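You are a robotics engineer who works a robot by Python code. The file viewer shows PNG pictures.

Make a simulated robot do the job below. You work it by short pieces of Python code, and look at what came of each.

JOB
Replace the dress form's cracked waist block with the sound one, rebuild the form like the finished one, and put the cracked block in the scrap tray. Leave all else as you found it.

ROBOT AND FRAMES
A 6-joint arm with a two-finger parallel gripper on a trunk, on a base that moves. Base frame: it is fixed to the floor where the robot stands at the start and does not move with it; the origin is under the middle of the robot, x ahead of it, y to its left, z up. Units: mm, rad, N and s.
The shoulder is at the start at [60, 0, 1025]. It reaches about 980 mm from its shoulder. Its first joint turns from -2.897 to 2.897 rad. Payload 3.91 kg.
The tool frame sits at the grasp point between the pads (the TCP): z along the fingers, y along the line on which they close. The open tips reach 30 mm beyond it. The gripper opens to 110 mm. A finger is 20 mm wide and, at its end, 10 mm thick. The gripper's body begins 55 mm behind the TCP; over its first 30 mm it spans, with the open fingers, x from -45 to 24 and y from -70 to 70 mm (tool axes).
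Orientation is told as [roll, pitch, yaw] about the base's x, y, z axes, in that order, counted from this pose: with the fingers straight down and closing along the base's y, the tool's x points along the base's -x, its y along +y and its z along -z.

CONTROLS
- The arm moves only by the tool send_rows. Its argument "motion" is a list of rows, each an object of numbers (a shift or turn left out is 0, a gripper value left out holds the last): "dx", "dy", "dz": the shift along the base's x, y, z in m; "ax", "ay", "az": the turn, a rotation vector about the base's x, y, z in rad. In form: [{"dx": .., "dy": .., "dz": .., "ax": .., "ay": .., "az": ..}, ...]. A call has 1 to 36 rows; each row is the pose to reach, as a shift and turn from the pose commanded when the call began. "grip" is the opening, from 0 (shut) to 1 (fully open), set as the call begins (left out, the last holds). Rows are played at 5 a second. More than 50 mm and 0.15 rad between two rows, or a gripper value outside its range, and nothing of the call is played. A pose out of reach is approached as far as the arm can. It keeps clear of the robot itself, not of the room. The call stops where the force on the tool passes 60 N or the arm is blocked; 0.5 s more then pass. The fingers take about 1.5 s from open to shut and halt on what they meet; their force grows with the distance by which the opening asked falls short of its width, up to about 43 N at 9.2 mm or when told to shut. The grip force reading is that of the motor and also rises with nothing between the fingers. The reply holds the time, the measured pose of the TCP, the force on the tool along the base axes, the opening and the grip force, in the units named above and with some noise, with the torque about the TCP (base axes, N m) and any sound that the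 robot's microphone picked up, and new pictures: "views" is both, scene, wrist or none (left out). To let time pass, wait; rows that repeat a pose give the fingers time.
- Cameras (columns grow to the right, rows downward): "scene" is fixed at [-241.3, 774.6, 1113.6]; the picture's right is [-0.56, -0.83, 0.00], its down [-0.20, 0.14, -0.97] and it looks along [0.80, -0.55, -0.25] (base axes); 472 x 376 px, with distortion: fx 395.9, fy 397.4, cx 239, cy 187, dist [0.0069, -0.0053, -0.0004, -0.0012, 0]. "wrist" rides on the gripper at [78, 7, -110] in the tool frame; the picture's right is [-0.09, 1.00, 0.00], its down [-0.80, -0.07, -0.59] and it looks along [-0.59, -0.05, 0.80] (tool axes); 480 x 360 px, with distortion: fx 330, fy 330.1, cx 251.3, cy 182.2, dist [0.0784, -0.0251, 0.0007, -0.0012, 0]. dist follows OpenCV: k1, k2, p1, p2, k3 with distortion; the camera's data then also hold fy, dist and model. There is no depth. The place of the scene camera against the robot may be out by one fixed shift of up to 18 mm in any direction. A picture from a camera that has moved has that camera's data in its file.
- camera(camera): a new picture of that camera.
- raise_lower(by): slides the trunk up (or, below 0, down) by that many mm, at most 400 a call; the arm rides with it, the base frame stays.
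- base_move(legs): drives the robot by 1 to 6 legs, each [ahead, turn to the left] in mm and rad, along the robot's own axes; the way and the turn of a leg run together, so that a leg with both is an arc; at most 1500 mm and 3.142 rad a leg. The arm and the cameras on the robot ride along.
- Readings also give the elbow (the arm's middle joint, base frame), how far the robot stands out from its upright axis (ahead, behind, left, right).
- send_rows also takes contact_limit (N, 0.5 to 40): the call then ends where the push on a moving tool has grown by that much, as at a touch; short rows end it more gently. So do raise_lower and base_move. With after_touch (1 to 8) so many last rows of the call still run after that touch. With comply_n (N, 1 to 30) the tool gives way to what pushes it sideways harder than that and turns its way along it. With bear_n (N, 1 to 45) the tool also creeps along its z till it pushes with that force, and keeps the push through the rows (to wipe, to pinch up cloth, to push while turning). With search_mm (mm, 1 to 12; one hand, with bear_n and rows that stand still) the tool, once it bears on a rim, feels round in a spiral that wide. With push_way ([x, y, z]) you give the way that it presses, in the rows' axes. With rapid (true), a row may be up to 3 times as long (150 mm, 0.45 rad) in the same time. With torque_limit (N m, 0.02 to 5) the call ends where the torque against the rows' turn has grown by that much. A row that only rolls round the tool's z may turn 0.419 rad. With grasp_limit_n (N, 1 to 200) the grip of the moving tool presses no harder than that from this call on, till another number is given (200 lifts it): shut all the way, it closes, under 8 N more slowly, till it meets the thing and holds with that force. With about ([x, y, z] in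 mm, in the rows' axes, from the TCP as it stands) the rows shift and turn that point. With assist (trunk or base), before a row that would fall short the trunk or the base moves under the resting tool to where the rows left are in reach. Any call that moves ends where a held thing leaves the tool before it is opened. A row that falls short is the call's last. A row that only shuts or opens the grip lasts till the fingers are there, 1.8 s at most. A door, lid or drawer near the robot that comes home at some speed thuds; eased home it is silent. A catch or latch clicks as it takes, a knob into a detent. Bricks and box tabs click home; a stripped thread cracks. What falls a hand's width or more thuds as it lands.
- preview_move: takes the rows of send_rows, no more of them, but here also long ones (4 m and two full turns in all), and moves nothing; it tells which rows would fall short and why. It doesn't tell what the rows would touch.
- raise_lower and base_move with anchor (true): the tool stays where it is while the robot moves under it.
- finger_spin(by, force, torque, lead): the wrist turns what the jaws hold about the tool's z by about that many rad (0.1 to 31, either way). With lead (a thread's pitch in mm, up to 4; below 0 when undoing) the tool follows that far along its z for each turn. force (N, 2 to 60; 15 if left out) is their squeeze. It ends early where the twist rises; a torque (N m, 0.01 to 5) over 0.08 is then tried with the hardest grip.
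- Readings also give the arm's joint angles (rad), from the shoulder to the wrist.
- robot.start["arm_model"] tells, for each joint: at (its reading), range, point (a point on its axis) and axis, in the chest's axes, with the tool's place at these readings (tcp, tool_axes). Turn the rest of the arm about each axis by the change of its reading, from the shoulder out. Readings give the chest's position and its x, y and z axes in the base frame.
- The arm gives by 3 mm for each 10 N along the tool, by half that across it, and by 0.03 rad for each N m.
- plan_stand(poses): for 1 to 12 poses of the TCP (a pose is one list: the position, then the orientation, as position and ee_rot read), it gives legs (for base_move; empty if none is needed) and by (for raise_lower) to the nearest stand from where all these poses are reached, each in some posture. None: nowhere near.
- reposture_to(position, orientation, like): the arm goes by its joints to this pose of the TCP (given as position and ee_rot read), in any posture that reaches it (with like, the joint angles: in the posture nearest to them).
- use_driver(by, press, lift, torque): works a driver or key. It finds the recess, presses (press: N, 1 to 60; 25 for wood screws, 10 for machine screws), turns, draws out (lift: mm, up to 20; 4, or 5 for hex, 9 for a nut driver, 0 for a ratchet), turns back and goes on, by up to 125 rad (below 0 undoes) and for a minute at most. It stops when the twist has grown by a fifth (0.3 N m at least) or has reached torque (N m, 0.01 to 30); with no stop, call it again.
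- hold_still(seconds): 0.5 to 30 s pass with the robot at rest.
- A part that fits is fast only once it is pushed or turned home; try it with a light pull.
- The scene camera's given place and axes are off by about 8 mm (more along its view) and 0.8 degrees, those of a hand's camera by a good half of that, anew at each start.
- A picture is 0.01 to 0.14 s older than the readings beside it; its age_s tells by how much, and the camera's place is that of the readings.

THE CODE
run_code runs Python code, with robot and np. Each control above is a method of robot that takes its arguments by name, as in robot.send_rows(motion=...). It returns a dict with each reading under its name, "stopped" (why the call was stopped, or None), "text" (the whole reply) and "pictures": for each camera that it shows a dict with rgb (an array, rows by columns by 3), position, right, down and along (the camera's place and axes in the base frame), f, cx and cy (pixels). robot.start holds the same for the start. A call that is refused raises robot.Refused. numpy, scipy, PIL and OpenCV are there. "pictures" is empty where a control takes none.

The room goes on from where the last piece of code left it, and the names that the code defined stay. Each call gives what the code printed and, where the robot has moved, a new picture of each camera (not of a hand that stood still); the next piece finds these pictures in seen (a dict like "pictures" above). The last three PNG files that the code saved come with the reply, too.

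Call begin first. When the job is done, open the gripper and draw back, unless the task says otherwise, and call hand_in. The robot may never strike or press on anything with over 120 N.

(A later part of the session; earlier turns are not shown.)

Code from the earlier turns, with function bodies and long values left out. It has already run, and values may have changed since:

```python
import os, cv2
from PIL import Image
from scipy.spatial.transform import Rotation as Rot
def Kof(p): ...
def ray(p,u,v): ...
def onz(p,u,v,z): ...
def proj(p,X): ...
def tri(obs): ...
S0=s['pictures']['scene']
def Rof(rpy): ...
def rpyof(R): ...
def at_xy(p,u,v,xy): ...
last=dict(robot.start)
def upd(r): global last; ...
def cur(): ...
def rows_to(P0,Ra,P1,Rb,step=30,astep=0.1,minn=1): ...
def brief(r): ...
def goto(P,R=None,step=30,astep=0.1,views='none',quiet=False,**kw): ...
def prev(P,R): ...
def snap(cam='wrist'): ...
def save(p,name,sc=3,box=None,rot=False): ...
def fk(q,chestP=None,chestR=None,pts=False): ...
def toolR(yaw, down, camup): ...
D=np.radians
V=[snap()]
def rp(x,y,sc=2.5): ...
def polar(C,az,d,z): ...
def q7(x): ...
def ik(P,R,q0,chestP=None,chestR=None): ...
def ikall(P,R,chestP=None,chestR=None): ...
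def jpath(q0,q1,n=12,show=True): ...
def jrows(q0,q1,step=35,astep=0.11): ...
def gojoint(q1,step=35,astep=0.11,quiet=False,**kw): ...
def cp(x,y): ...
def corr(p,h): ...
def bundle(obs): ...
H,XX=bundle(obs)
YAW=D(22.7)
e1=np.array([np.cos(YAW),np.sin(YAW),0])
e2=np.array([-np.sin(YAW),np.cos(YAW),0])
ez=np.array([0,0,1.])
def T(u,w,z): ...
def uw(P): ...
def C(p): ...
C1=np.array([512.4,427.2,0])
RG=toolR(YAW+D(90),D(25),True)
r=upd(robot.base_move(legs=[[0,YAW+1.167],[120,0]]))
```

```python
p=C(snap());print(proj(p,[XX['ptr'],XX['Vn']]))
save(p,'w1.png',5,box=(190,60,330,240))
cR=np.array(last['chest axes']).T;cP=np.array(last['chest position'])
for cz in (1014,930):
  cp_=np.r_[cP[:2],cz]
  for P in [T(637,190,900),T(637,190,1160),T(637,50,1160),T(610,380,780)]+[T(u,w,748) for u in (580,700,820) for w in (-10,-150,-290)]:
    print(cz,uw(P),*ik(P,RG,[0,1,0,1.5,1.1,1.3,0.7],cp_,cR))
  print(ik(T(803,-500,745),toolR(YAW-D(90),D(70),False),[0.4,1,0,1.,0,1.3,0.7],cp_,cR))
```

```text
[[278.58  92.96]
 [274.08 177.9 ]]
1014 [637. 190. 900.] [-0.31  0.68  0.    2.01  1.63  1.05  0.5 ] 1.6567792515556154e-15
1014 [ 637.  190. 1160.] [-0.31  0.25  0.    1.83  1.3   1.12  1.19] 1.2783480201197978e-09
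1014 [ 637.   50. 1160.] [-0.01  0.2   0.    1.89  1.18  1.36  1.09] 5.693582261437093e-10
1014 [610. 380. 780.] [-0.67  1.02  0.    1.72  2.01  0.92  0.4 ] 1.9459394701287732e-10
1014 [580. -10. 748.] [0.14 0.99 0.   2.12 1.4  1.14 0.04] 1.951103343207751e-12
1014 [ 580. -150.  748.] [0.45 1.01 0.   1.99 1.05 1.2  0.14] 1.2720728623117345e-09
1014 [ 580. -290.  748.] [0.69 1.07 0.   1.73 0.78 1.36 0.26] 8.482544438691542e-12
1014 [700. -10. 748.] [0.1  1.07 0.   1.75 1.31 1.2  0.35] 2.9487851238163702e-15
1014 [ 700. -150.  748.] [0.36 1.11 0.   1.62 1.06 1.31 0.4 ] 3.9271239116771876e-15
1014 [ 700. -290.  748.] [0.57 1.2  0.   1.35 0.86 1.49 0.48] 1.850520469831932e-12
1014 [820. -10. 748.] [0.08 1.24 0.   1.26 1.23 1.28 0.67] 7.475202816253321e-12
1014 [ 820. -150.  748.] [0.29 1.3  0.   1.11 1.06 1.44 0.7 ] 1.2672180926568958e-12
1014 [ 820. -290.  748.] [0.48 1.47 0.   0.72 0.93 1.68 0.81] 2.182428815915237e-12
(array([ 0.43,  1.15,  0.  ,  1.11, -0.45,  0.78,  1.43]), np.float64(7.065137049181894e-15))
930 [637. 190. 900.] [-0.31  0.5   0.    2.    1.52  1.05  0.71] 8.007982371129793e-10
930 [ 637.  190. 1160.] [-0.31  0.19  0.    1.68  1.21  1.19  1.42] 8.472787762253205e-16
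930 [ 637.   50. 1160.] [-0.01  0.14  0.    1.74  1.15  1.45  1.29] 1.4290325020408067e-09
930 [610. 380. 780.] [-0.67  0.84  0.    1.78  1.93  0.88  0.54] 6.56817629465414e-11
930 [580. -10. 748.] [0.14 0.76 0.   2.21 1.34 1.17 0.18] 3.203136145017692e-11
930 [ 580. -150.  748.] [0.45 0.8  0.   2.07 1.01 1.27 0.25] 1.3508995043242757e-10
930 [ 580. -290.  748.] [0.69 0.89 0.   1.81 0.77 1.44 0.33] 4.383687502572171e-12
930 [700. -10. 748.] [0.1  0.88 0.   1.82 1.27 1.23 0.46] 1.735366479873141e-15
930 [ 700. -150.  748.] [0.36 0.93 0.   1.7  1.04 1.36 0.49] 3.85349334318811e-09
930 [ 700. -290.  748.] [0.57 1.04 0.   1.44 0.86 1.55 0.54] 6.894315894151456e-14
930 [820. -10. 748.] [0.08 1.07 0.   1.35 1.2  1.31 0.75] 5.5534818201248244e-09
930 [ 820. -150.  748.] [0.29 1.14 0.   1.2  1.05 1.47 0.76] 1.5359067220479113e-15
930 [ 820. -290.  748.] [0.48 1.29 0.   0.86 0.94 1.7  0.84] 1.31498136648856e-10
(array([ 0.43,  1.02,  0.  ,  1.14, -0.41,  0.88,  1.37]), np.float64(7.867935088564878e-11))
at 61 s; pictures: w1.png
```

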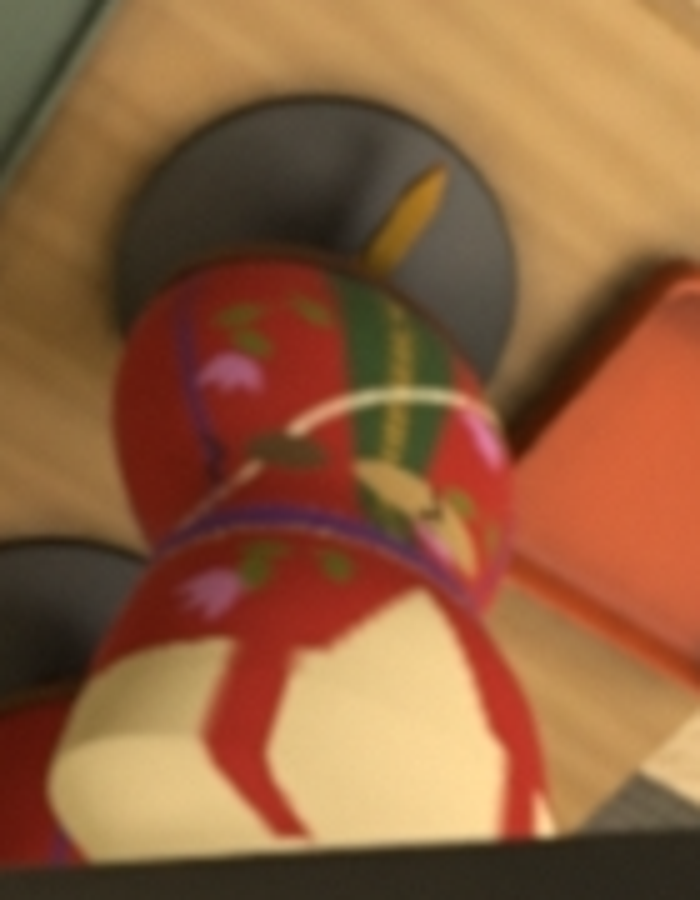

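```python
r=goto(T(560,-60,1220),toolR(YAW,D(90),False),quiet=True)
qW,e=ik(T(637,-20,1120),RG,[0,0.3,0,2,1.2,1.3,1.0]);print(qW,e)
for P,R in jpath(last['joint angles'],qW,8,False): print(uw(P),R[:,2])
r=gojoint(qW)
V.append(snap());save(V[-1],'w1.png',4,box=(110,0,390,240)) #13
```

```text
[0.14 0.26 0.   1.93 1.13 1.44 0.94] 6.826887368020409e-13
[ 561.64  -58.67 1220.42] [-0. -0. -1.]
[ 563.47  -46.63 1196.54] [-0.13  0.09 -0.99]
[ 566.55  -35.32 1176.74] [-0.23  0.19 -0.95]
[ 571.58  -25.31 1160.78] [-0.32  0.3  -0.9 ]
[ 579.13  -17.29 1148.27] [-0.39  0.41 -0.83]
[ 589.5   -12.   1138.64] [-0.43  0.52 -0.74]
[ 602.78  -10.21 1131.23] [-0.43  0.64 -0.64]
[ 618.77  -12.66 1125.29] [-0.41  0.74 -0.53]
[ 637.  -20. 1120.] [-0.35  0.84 -0.42]
pos [595.0, 225.3, 1118.6] rot [-0.009, 1.134, -1.182] F [-0.5, 0.6, 0.4] T [-0.03, 0.02, 0.04] open 109.9 gf 0.1 stop None
   > joints allow a turn about the tool's z of: [1.92, -3.84]
[0.145, 0.26, 0.0, 1.936, 1.122, 1.445, 0.942]
at 67 s; pictures: scene, wrist, w1.png
```

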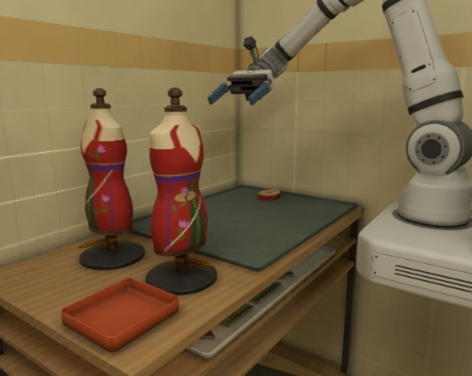

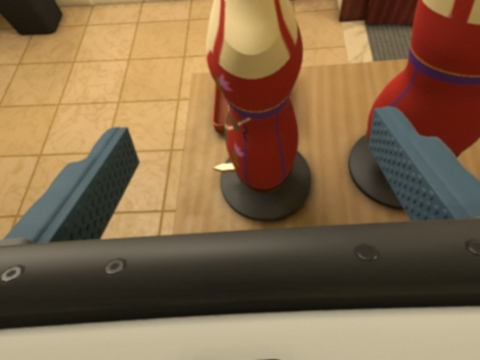

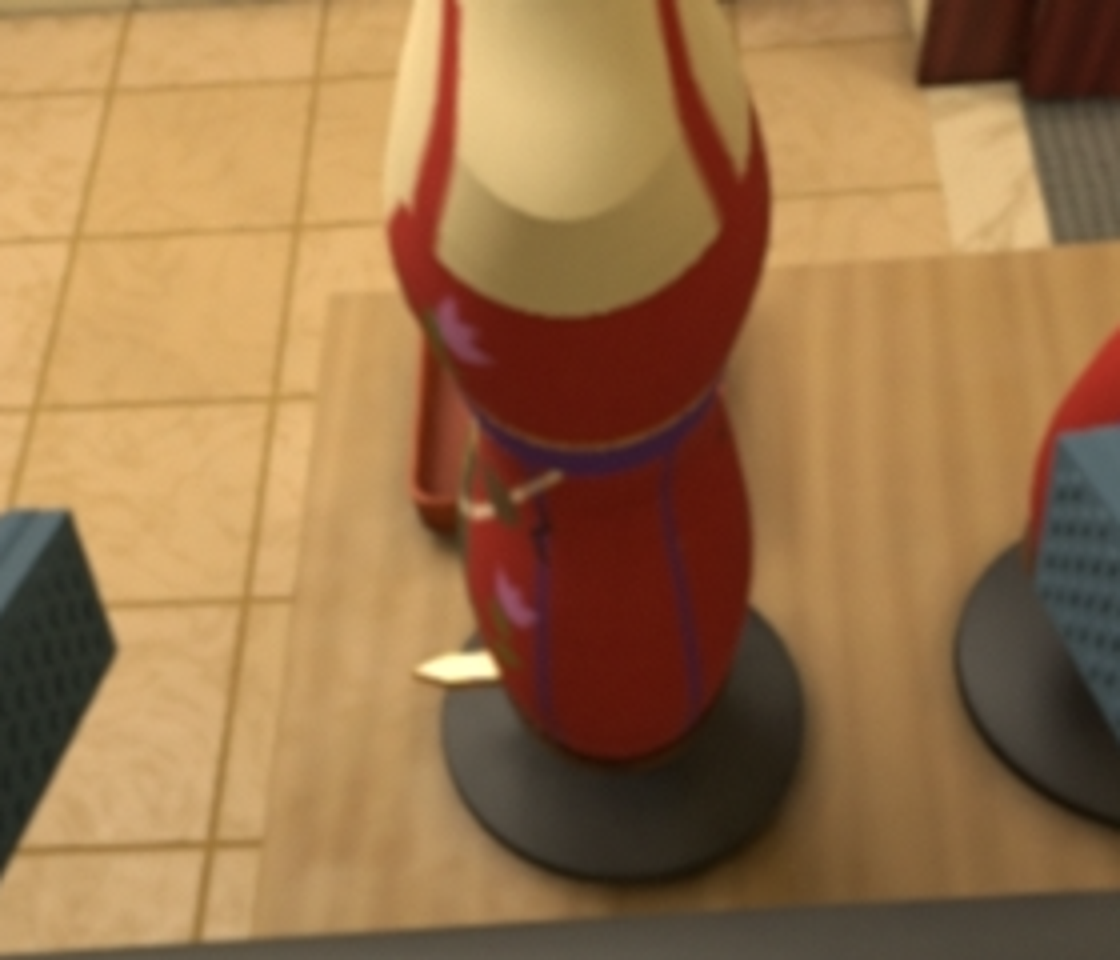

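```python
RL=toolR(YAW+D(90),D(-15),True)
r=goto(T(637,60,1050),RL);print(r['joint angles'])
V.append(snap());save(V[-1],'w1.png',4,box=(110,0,390,240)) #14
r=goto(T(637,75,930),RL);print(r['joint angles'])
V.append(snap());save(V[-1],'w2.png',4,box=(110,0,390,240)) #15
```

```text
pos [562.8, 300.5, 1051.3] rot [-3.138, 1.313, 1.967] F [-0.4, 0.0, 0.4] T [-0.05, -0.01, -0.02] open 109.9 gf 0.1 stop None
   > joints allow a turn about the tool's z of: [2.443, -3.316]
[-0.007, 0.62, 0.0, 2.087, 1.679, 1.806, 0.45]
pos [559.2, 315.2, 929.9] rot [3.117, 1.307, 1.939] F [0.1, 0.6, 0.4] T [0.03, -0.02, -0.01] open 109.9 gf 0.0 stop None
   > joints allow a turn about the tool's z of: [2.793, -3.142]
[-0.038, 0.911, 0.0, 2.014, 1.651, 1.822, 0.216]
at 70 s; pictures: scene, wrist, w1.png, w2.png
```

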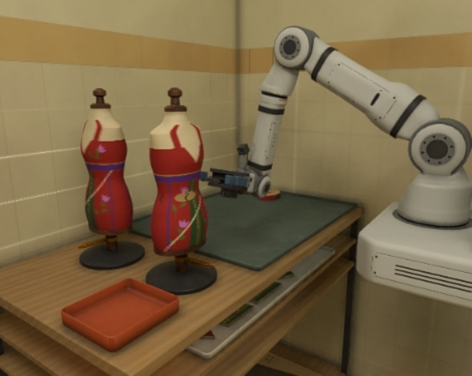

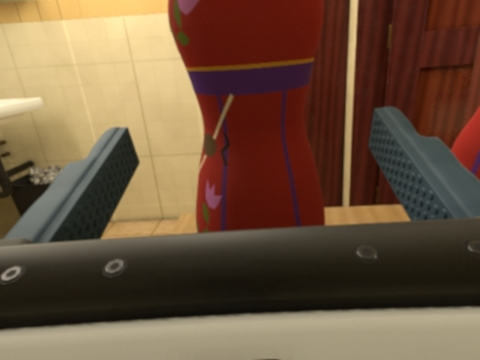

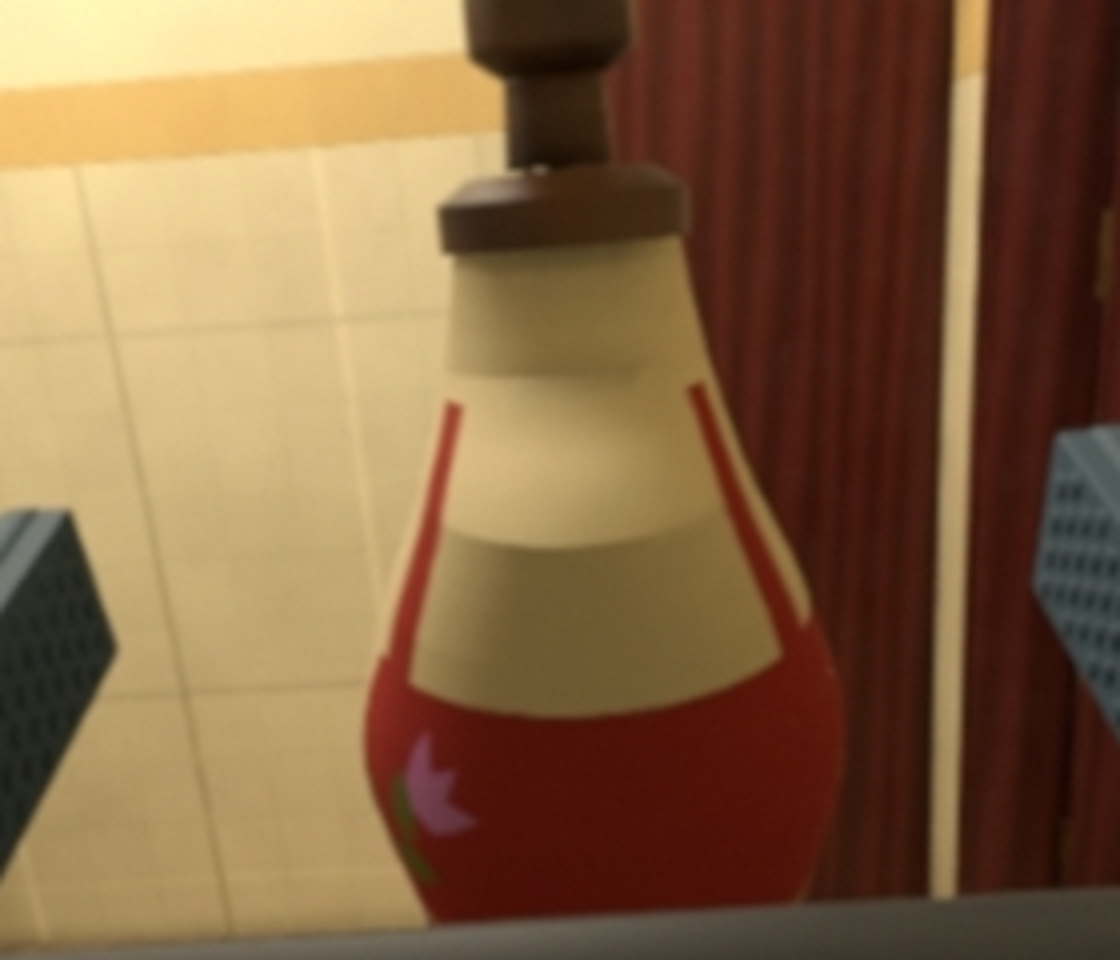

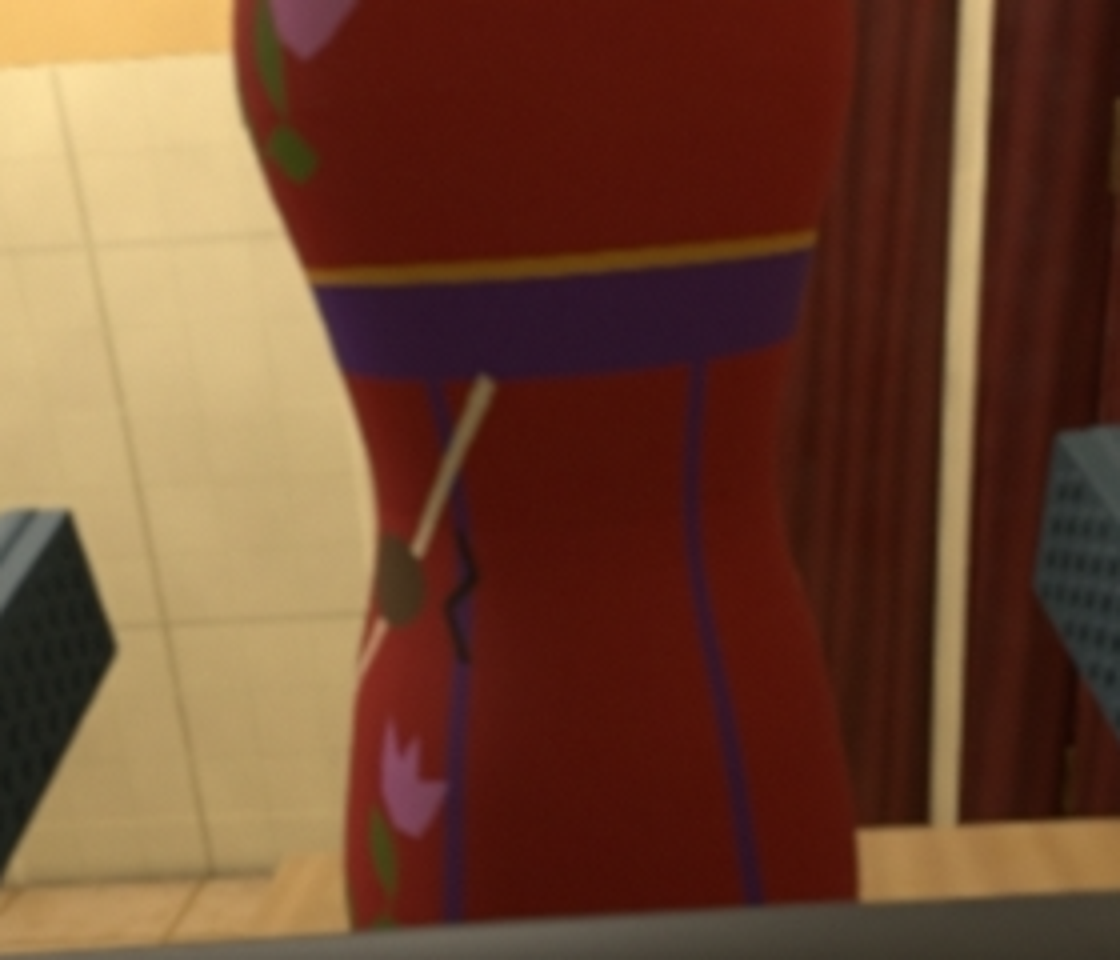

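```python
from PIL import ImageDraw
def rect(p,fn,xs,ys):
    Xg,Yg=np.meshgrid(xs,ys)
    P=fn(Xg.ravel(),Yg.ravel())
    uv=proj(p,P).reshape(len(ys),len(xs),2).astype(np.float32)
    return cv2.remap(np.ascontiguousarray(p['rgb']),uv[...,0],uv[...,1],cv2.INTER_CUBIC)
def grid(im,xs,ys,gx=10,gy=10,col=(0,255,255)):
    I=Image.fromarray(im).convert('RGB');d=ImageDraw.Draw(I,'RGBA')
    for x in np.arange(np.ceil(min(xs)/gx)*gx,max(xs),gx):
        i=(x-xs[0])/(xs[1]-xs[0]);d.line([(i,0),(i,len(ys))],fill=col+(70,));d.text((i+1,1),'%d'%x,fill=(255,255,255))
    for y in np.arange(np.ceil(min(ys)/gy)*gy,max(ys),gy):
        j=(y-ys[0])/(ys[1]-ys[0]);d.line([(0,j),(len(xs),j)],fill=col+(70,));d.text((1,j-10),'%d'%y,fill=(255,255,255))
    return I
U0,W0_=637.6,196.4
xs=np.arange(-60,60,0.2);ys=np.arange(1140,880,-0.2)
fn=lambda a,b: np.outer(U0+a,e1)+np.outer(W0_+0*a,e2)+np.outer(b,ez)
A=grid(rect(C(V[14]),fn,xs,ys),xs,ys);B=grid(rect(C(V[15]),fn,xs,ys),xs,ys)
Image.fromarray(np.hstack([A,B])).save('r.png')
```

```text
at 70 s; pictures: r.png
```

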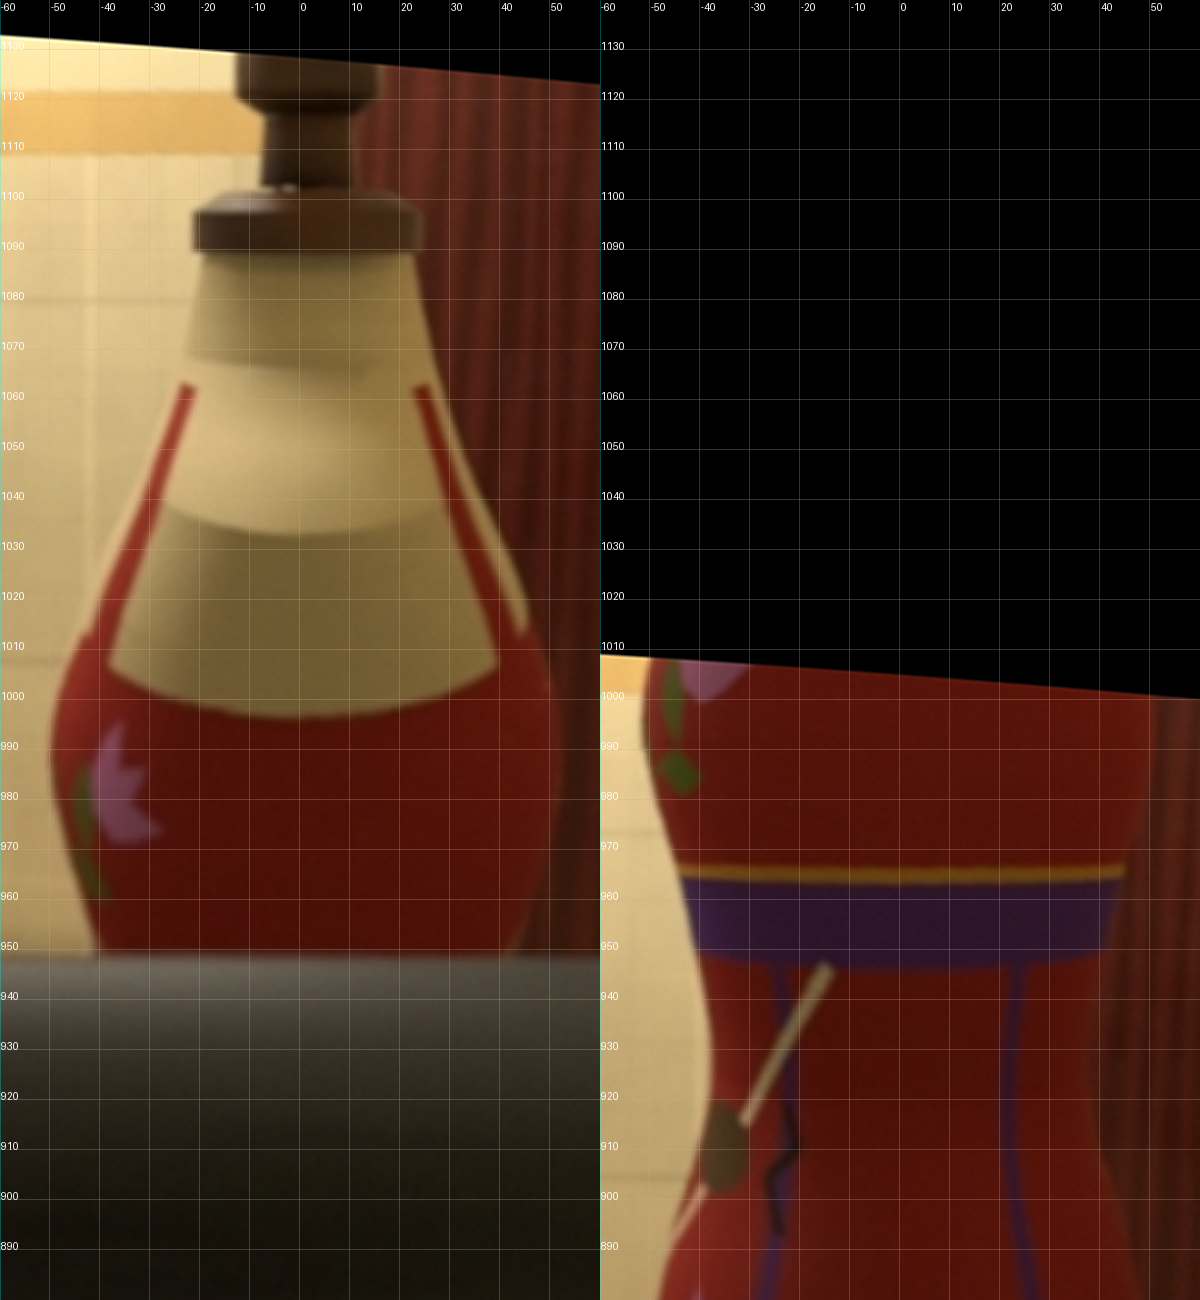

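```python
def avg(n=6,cam='wrist'):
    ps=[snap(cam) for _ in range(n)]
    q=dict(ps[0]);q['rgb']=np.mean([p['rgb'].astype(np.float32) for p in ps],0)
    for k in ('position','right','down','along'): q[k]=np.mean([p[k] for p in ps],0)
    q['sd']=np.std([p['position'] for p in ps],0)
    return q
def enh(im,g=25):
    a=np.log(im.astype(np.float32)[...,0]+5)
    a=cv2.GaussianBlur(a,(0,0),sigmaX=6,sigmaY=1)
    d=a-cv2.GaussianBlur(a,(0,0),sigmaX=0.1,sigmaY=12)
    return np.clip(128+d*128*g,0,255).astype(np.uint8)
pa=avg(8);print(pa['sd'])
# front-ish view V2 rectified on plane through axis
az=D(45);ea=np.array([-np.sin(az),np.cos(az),0])
xs=np.arange(75,-75,-0.25);ys=np.arange(1100,860,-0.25)
fn2=lambda a,b: T(U0,W0_,0)-45*np.array([np.cos(az),np.sin(az),0])+np.outer(a,ea)+np.outer(b,ez)
r2=rect(C(V[2]),fn2,xs,ys);r0=rect(C(V[0]),fn2,xs,ys)
Image.fromarray(np.hstack([grid(enh(r2),xs,ys,1000,10),grid(enh(r0),xs,ys,1000,10)])).save('r.png')
xs=np.arange(-60,60,0.25)
fn3=lambda a,b: np.outer(U0+a,e1)+np.outer(W0_-50+0*a,e2)+np.outer(b,ez)
Image.fromarray(np.hstack([grid(enh(rect(C(V[14]),fn3,xs,ys)),xs,ys,1000,10),grid(enh(rect(C(pa),fn3,xs,ys),40),xs,ys,1000,10)])).save('r2.png')
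```

```text
[0. 0. 0.]
code25:9: RuntimeWarning: invalid value encountered in log
  a=np.log(im.astype(np.float32)[...,0]+5)
code25:12: RuntimeWarning: invalid value encountered in cast
  return np.clip(128+d*128*g,0,255).astype(np.uint8)
at 70 s; pictures: r.png, r2.png
```

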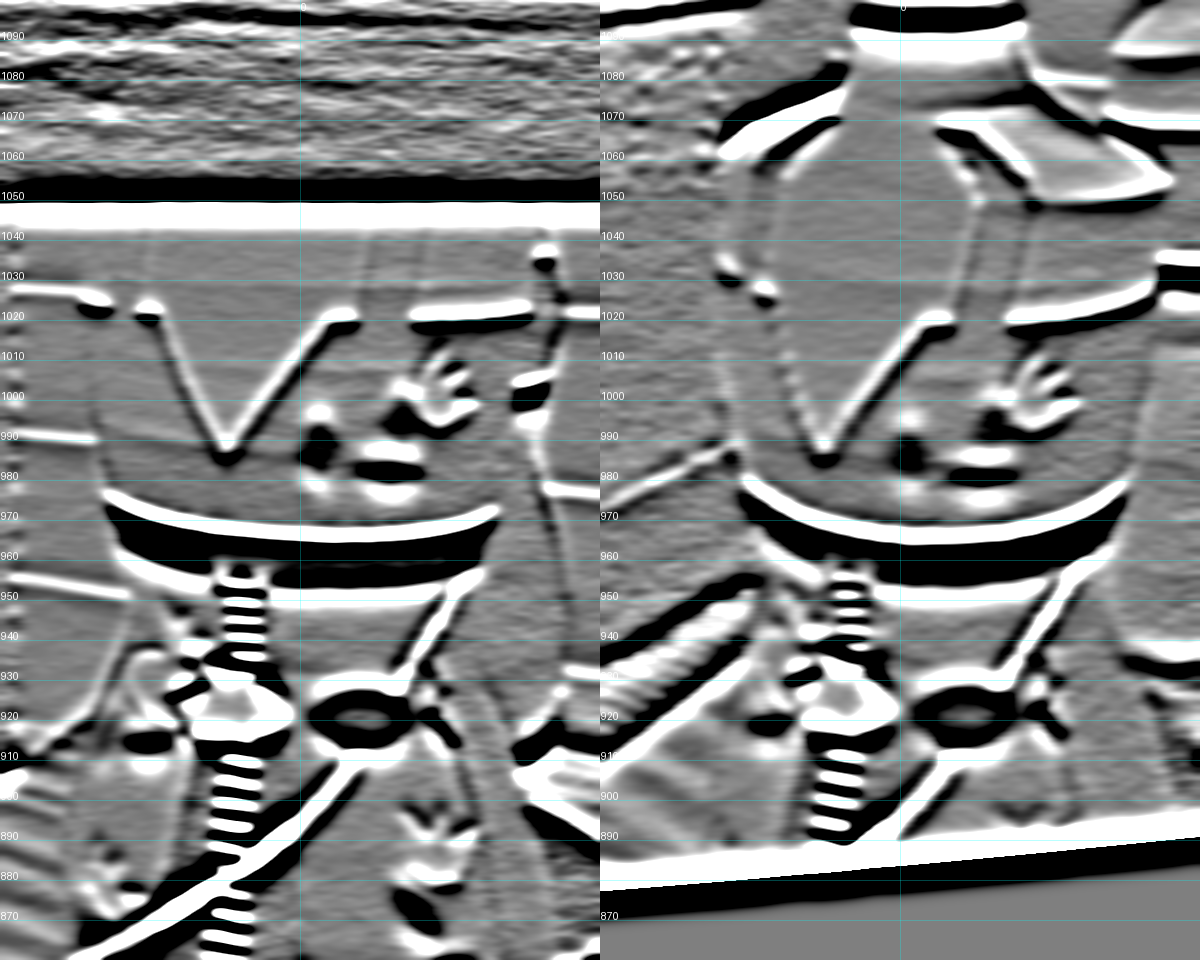

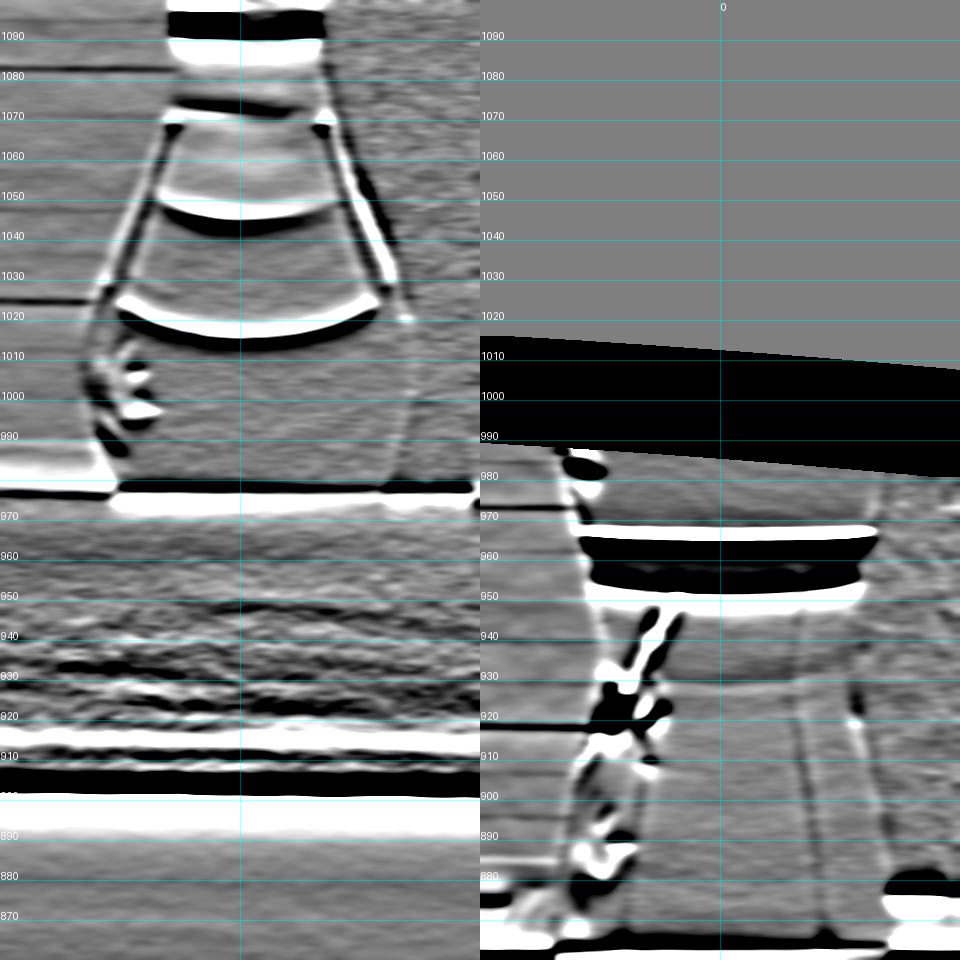

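```python
print('wall',uw(onz(C(V[7]),*cp(840,290),0)),uw(onz(C(V[7]),*cp(1030,293),0)),uw(onz(C(V[8]),*cp(220,272),0)),uw(onz(C(V[8]),*cp(440,50),0)))
print('matedge',[uw(onz(C(V[12]),*cp(*a),724)) for a in [(790,27),(1020,225)]])
def topview(p,u0,w0,z,R=75,res=0.2):
    xs=np.arange(-R,R,res);ys=np.arange(R,-R,-res)
    fn=lambda a,b: np.outer(u0+a,e1)+np.outer(w0+b,e2)+z*ez
    im=np.clip(rect(p,fn,xs,ys),0,255).astype(np.uint8)
    return np.array(grid(im,xs,ys))
Image.fromarray(np.hstack([topview(C(V[12]),803,-505.5,743.2,65),topview(C(V[12]),803,-505.5,723,65)])).save('r.png')
def RGt(th,dyaw=0): return toolR(YAW+D(90+dyaw),D(th),True)
r=goto(T(637,-20,1000),RGt(25),quiet=True)
r=goto(T(720,-250,880),RGt(90));print(r['joint angles'])
```

```text
wall [ 259.02 -579.59    0.  ] [  38.87 -566.74    0.  ] [ 168.41 -572.9     0.  ] [-269.05 -565.05    0.  ]
matedge [array([ 899.44, -609.97,  724.  ]), array([ 808.47, -601.09,  724.  ])]
pos [760.1, 47.4, 879.7] rot [-0.006, 0.002, -1.172] F [-0.5, 0.1, -0.3] T [-0.03, -0.01, 0.0] open 109.9 gf 0.0 stop None
   > joints allow a turn about the tool's z of: [1.571, -4.363]
[0.197, 0.618, 0.0, 1.733, 0.003, 0.798, 1.351]
at 75 s; pictures: scene, wrist, r.png
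```

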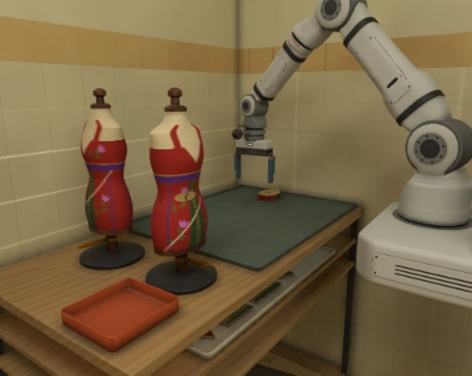

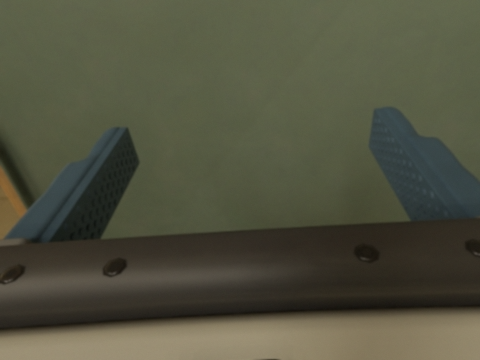

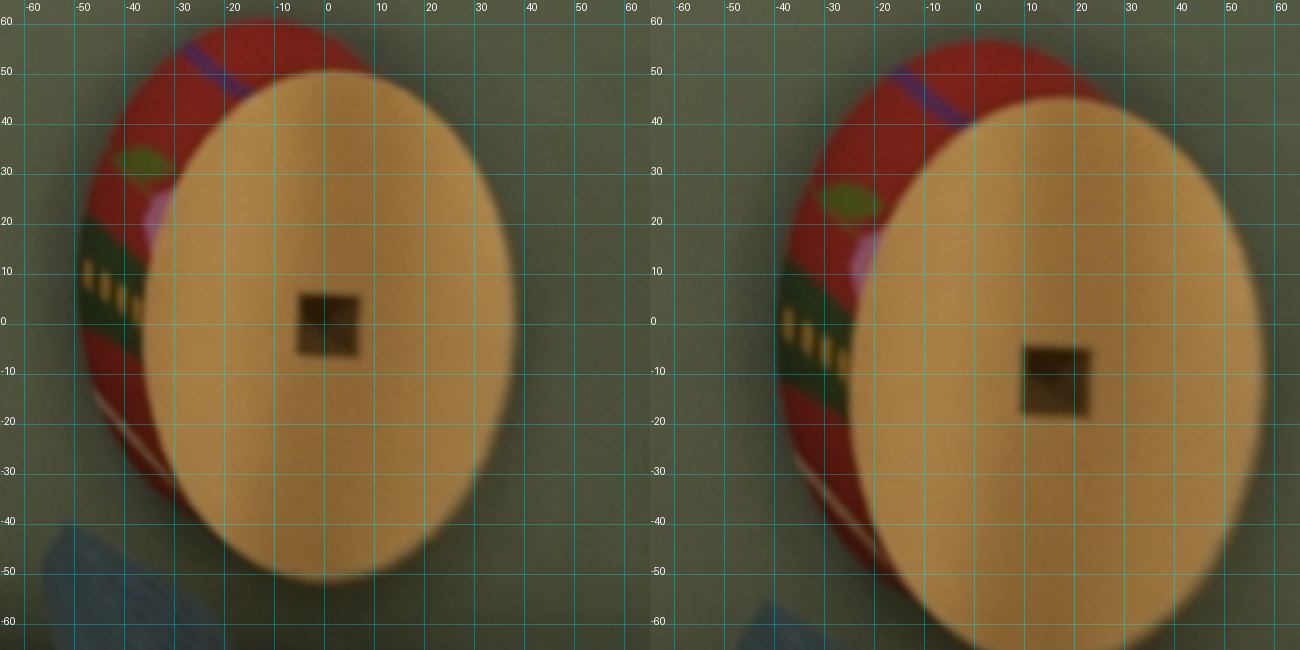

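```python
def hold(t=0.6,show=True):
    r=upd(robot.hold_still(seconds=t))
    if show: print('uwz',uw(r['position']),'F(uwz)',uw(r['force']),'T',uw(r['wrist_torque']),'open',r['opening'],'gf',r['grip_force'])
    return r
r=goto(T(720,-250,768),RGt(90))
r=goto(T(720,-250,745),RGt(90),step=1.0,contact_limit=3)
hold();
r=goto(T(720,-250,830),RGt(90))
```

```text
pos [762.0, 45.3, 766.7] rot [-0.004, -0.002, -1.172] F [-0.5, 1.0, -0.2] T [0.01, 0.0, -0.01] open 109.9 gf 0.1 stop None
   > joints allow a turn about the tool's z of: [1.571, -4.363]
pos [760.2, 45.8, 753.7] rot [0.002, 0.001, -1.174] F [-0.3, -1.0, 0.7] T [-0.04, 0.05, -0.02] open 109.9 gf 0.2 stop stopped in row 16: the force on the tool changed by as much as was asked; the commanded pose now lies on the row's line, as far along as the tool got
   > joints allow a turn about the tool's z of: [1.571, -4.363]
   > stopped in row 16: the force on the tool changed by as much as was asked; the commanded pose now lies on the row's line, as far along as the tool got
uwz [ 718.99 -251.11  753.7 ] F(uwz) [0.12 0.28 1.3 ] T [-0.01  0.04 -0.04] open 109.9 gf 0.1
pos [761.8, 48.8, 829.8] rot [0.005, 0.001, -1.174] F [0.3, -1.0, 0.9] T [0.01, 0.02, 0.02] open 109.9 gf 0.1 stop None
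   > joints allow a turn about the tool's z of: [1.571, -4.363]
at 82 s; pictures: scene, wrist
```

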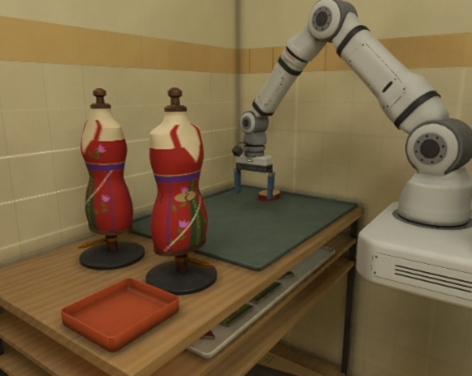

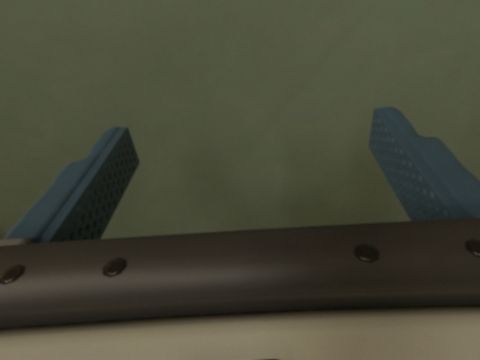

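```python
def err(P,R):
    p,r_=cur();return uw(p-P),uw(Rot.from_matrix(r_@R.T).as_rotvec())*1000
def fine(P,R,n=4,tol=0.5,atol=4,show=True,gain=1.0):
    for i in range(n):
        a,b=err(P,R)
        if show>1: print('  err',a,b)
        if np.linalg.norm(a)<tol and np.linalg.norm(b)<atol: break
        p,r_=cur()
        row=rows_to(p,r_,P,R,50,0.15)[-1]
        row={k:v*gain for k,v in row.items()}
        upd(robot.send_rows(motion=[row,row]))
    a,b=err(P,R)
    if show: print('fine err mm',a,'mrad',b,'F',uw(last['force']))
r=goto(T(803,-505,810),RGt(90,-1.5));print(r['joint angles'])
fine(T(803,-505,810),RGt(90,-1.5),n=6,tol=0.2,show=2)
for i in range(3): hold(0.5);print(last['ee_rot'])
p=snap();V.append(p) #16
Image.fromarray(topview(C(p),803,-505.5,744,65)).save('r.png')
```

```text
pos [935.2, -155.3, 810.3] rot [-0.003, -0.002, -1.205] F [0.1, 0.4, -0.4] T [0.03, 0.02, -0.01] open 109.9 gf 0.2 stop None
   > joints allow a turn about the tool's z of: [1.92, -4.014]
[0.522, 1.129, 0.0, 0.916, -0.003, 1.098, 1.065]
  err [-0.17  0.83  0.3 ] [-1.91  3.06 -4.22]
  err [0.07 1.16 0.1 ] [-3.89  4.11 -2.22]
  err [-0.35 -1.92 -1.  ] [ 0.91 -4.02  5.78]
  err [ 0.03 -0.23  0.5 ] [ 1.95 -2.05 -1.22]
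  err [-0.1  -0.28  0.6 ] [ 1.95 -2.05 -1.22]
  err [ 0.13  1.03 -1.4 ] [-2.95  2.08 -0.22]
fine err mm [-0.84 -0.51  0.8 ] mrad [-2.95  2.08 -0.22] F [-0.75 -0.23 -0.5 ]
uwz [ 802.25 -505.55  810.7 ] F(uwz) [-0.35 -0.07 -0.4 ] T [-0.01  0.   -0.01] open 109.9 gf 0.1
[-0.002, -0.003, -1.201]
uwz [ 802.25 -505.55  810.7 ] F(uwz) [0.36 0.61 0.4 ] T [ 0.05 -0.01  0.04] open 109.9 gf 0.1
[-0.002, -0.003, -1.201]
uwz [ 802.25 -505.55  810.7 ] F(uwz) [-0.78  0.22  0.3 ] T [-0.01 -0.02  0.01] open 109.9 gf 0.2
[-0.002, -0.003, -1.201]
at 90 s; pictures: scene, wrist, r.png
```

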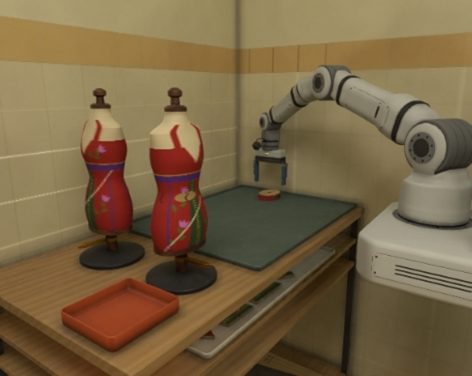

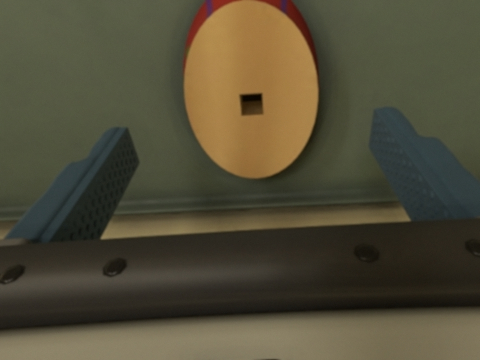

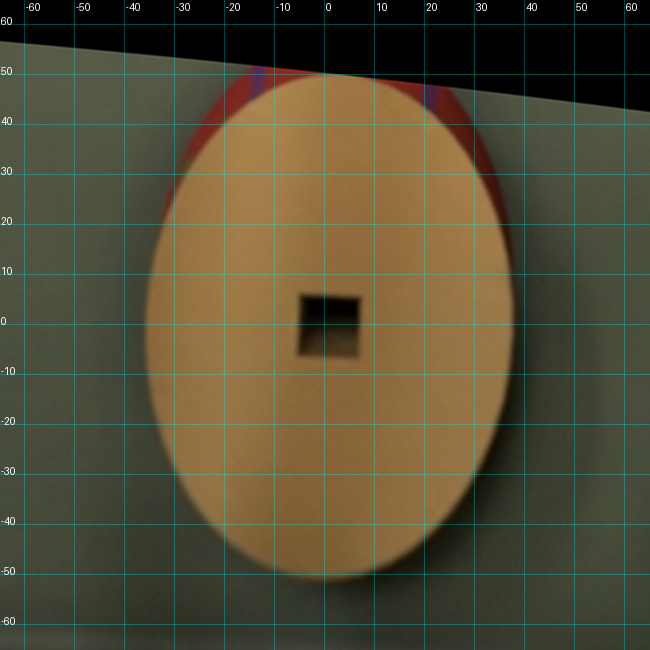

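```python
CMD=list(cur())
def mv(P,R=None,step=30,astep=0.1,g=0.35,quiet=True,rep=0,**kw):
    global CMD
    P=np.array(P,float)
    if R is None: R=CMD[1]
    rows=rows_to(CMD[0],CMD[1],P,R,step,astep)
    if len(rows)+rep>36:
        f=30/len(rows)
        Pm=CMD[0]+(P-CMD[0])*f; Rm=Rot.from_rotvec(Rot.from_matrix(R@CMD[1].T).as_rotvec()*f).as_matrix()@CMD[1]
        r=mv(Pm,Rm,step,astep,0,True,**kw)
        if r['stopped']: return r
        return mv(P,R,step,astep,g,quiet,rep,**kw)
    rows+= [rows[-1]]*rep
    r=upd(robot.send_rows(motion=rows,**kw))
    p,r_=cur()
    bad=r['stopped'] or 'out of reach' in r['text'] or np.linalg.norm(p-P)>6
    if bad: CMD=[p,r_]
    else:
        if np.linalg.norm(r['force'])>3: g=0
        CMD=[P+g*(p-P),Rot.from_rotvec(g*Rot.from_matrix(r_@R.T).as_rotvec()).as_matrix()@R]
    if bad or not quiet: st(r,R)
    return r
def st(r=None,R=None):
    r=r or last
    s_='uwz %s F %s T %s open %.1f gf %.1f'%(uw(r['position']),uw(r['force']),uw(r['wrist_torque']),r['opening'],r['grip_force'])
    if R is not None: s_+=' rerr %s'%np.round(err(np.zeros(3),R)[1])
    print(s_)
    for l in r['text'].split('\n'):
        if not any(l.startswith(k) for k in ('time_s','position','ee_rot','force:','wrist_torque','opening','grip_force','joint angles','elbow','trunk travel','robot x','stands out','chest','joints allow')): print('   >',l)
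def fine(P,R,n=5,tol=0.7,atol=6,show=True):
    for i in range(n):
        a,b=err(P,R)
        if np.linalg.norm(a)<tol and np.linalg.norm(b)<atol: break
        mv(P,R,g=0.5,rep=1)
    a,b=err(P,R)
    if show: print('fine',i,'err mm',a,'mrad',np.round(b))
def grip(w,n=5,lim=None):
    z=dict(dx=0,dy=0,dz=0)
    kw={} if lim is None else dict(grasp_limit_n=lim)
    r=upd(robot.send_rows(motion=[z]*n,grip=float(np.clip(w/110,0,1)),**kw));st(r);return r
Rs=RGt(90,-2)
mv(T(803.7,-506,757.5),Rs,step=10,contact_limit=5,quiet=False)
fine(T(803.7,-506,757.5),Rs)
grip(0,10,20)
p=snap();save(p,'w1.png',2.5)
```

```text
uwz [ 804.09 -506.33  758.3 ] F [-0.36 -0.61  0.4 ] T [-0.03  0.   -0.01] open 109.9 gf 0.1 rerr [-0. -4.  8.]
fine 4 err mm [ 0.    0.81 -0.2 ] mrad [ 2. -1. -1.]
uwz [ 804.19 -505.06  757.6 ] F [ 0.14  0.59 -0.7 ] T [ 0.01 -0.    0.01] open 79.4 gf 16.7
   > mean force: [-0.13, -0.08, 0.02]
at 99 s; pictures: scene, wrist, w1.png
```

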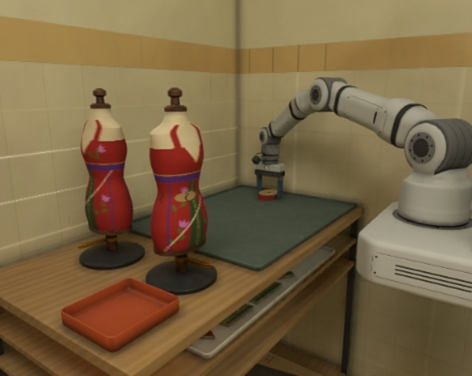

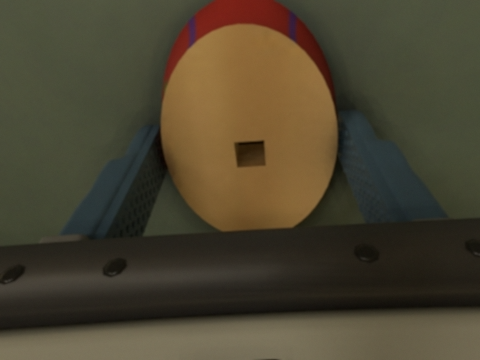

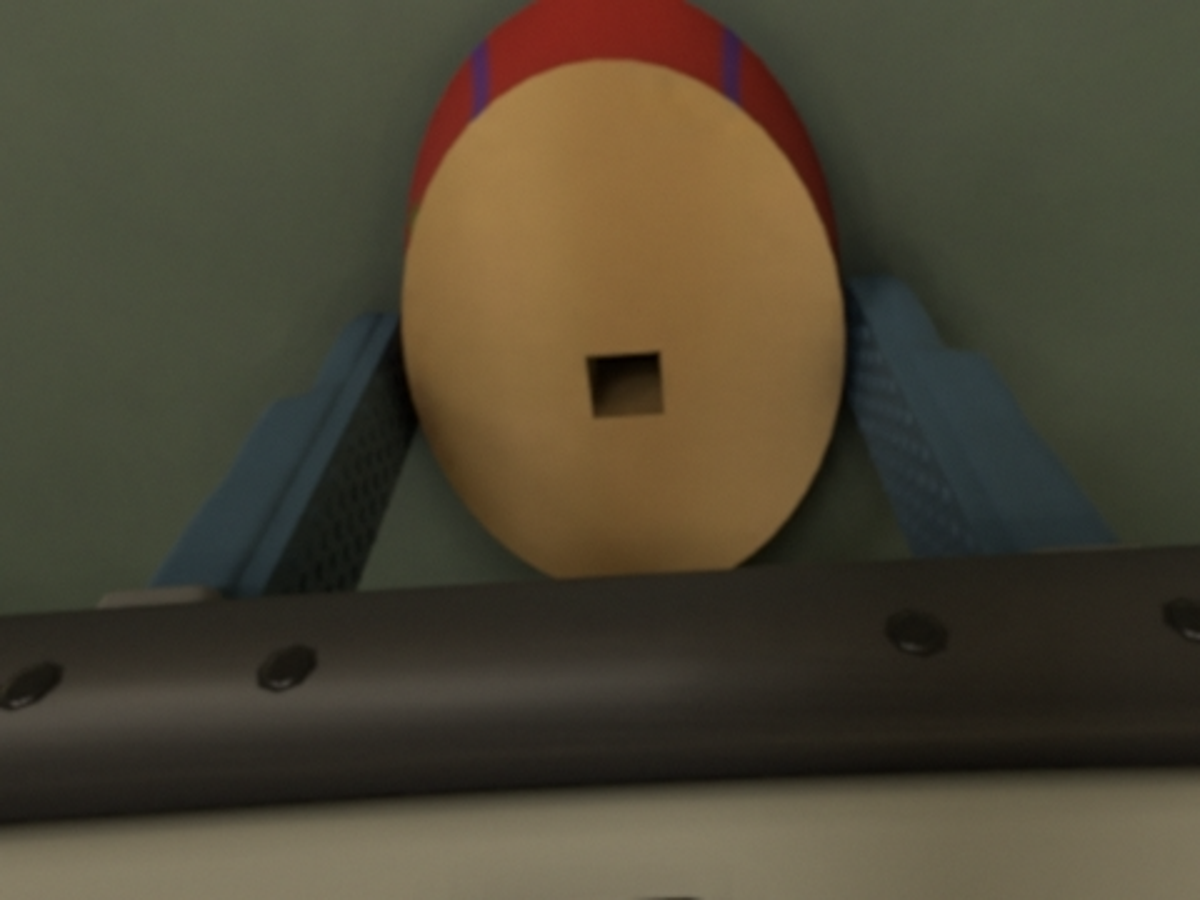

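```python
pg=p
mv(T(803.7,-506,775),Rs,step=5,rep=3,quiet=False)
p=snap();print('diff',np.abs(p['rgb'][30:220,170:330].astype(int)-pg['rgb'][30:220,170:330]).mean())
mv(T(803.7,-480,820),Rs,step=15)
mv(T(830,-15,820),RGt(90),step=25,rep=4,quiet=False)
```

```text
uwz [ 803.15 -507.02  774.2 ] F [ 0.43  0.25 -0.7 ] T [0.03 0.02 0.  ] open 79.4 gf 16.8 rerr [ 2.  2. -0.]
   > mean force: [-0.19, -0.22, -0.35]
diff 3.348300438596491
uwz [831.01 -14.41 819.7 ] F [ 0.07 -0.35  0.2 ] T [-0.03 -0.02  0.  ] open 79.4 gf 16.9 rerr [-4.  2.  7.]
   > mean force: [-0.3, 0.5, -0.53]
at 107 s; pictures: scene, wrist
```

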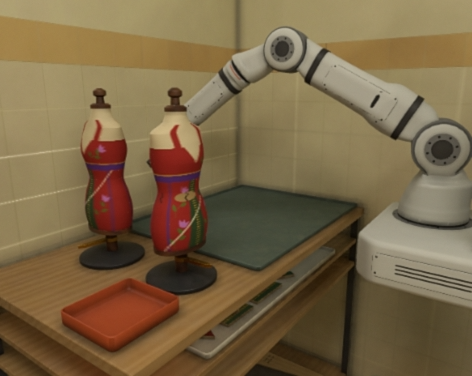

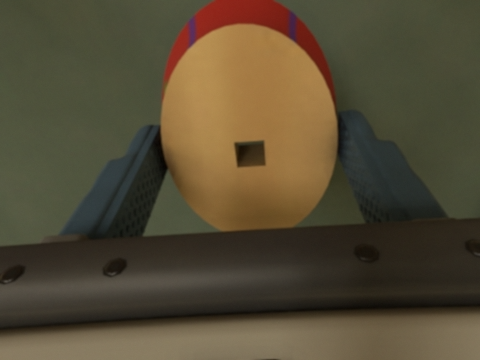

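```python
R90=RGt(90)
mv(T(830,-15,764),R90,step=15);fine(T(830,-15,764),R90)
mv(T(830,-15,752),R90,step=0.7,contact_limit=2.5,quiet=False)
pS=snap();PS_rel=cur()
grip(100,8)
mv(T(830,-15,810),R90,step=15,quiet=False)
p=snap();V.append(p) #17
Image.fromarray(topview(C(p),830,-15,744,65)).save('r.png')
```

```text
fine 4 err mm [-0.79 -0.61 -0.9 ] mrad [2. 2. 2.]
uwz [829.57 -16.3  756.8 ] F [-0.75  0.53  1.5 ] T [-0.01 -0.02  0.01] open 79.3 gf 21.3 rerr [-0. -0.  2.]
   > stopped in row 13: the force on the tool changed by as much as was asked; the commanded pose now lies on the row's line, as far along as the tool got
uwz [829.76 -13.78 757.2 ] F [-0.19  0.84  1.1 ] T [-0.01  0.04 -0.01] open 99.9 gf 0.0
   > mean force: [0.16, 0.0, 0.08]
uwz [829.39 -12.32 809.6 ] F [-0.37  0.15 -0.7 ] T [-0.    0.02  0.01] open 99.9 gf 0.1 rerr [-0. -0.  2.]
at 117 s; pictures: scene, wrist, r.png
```

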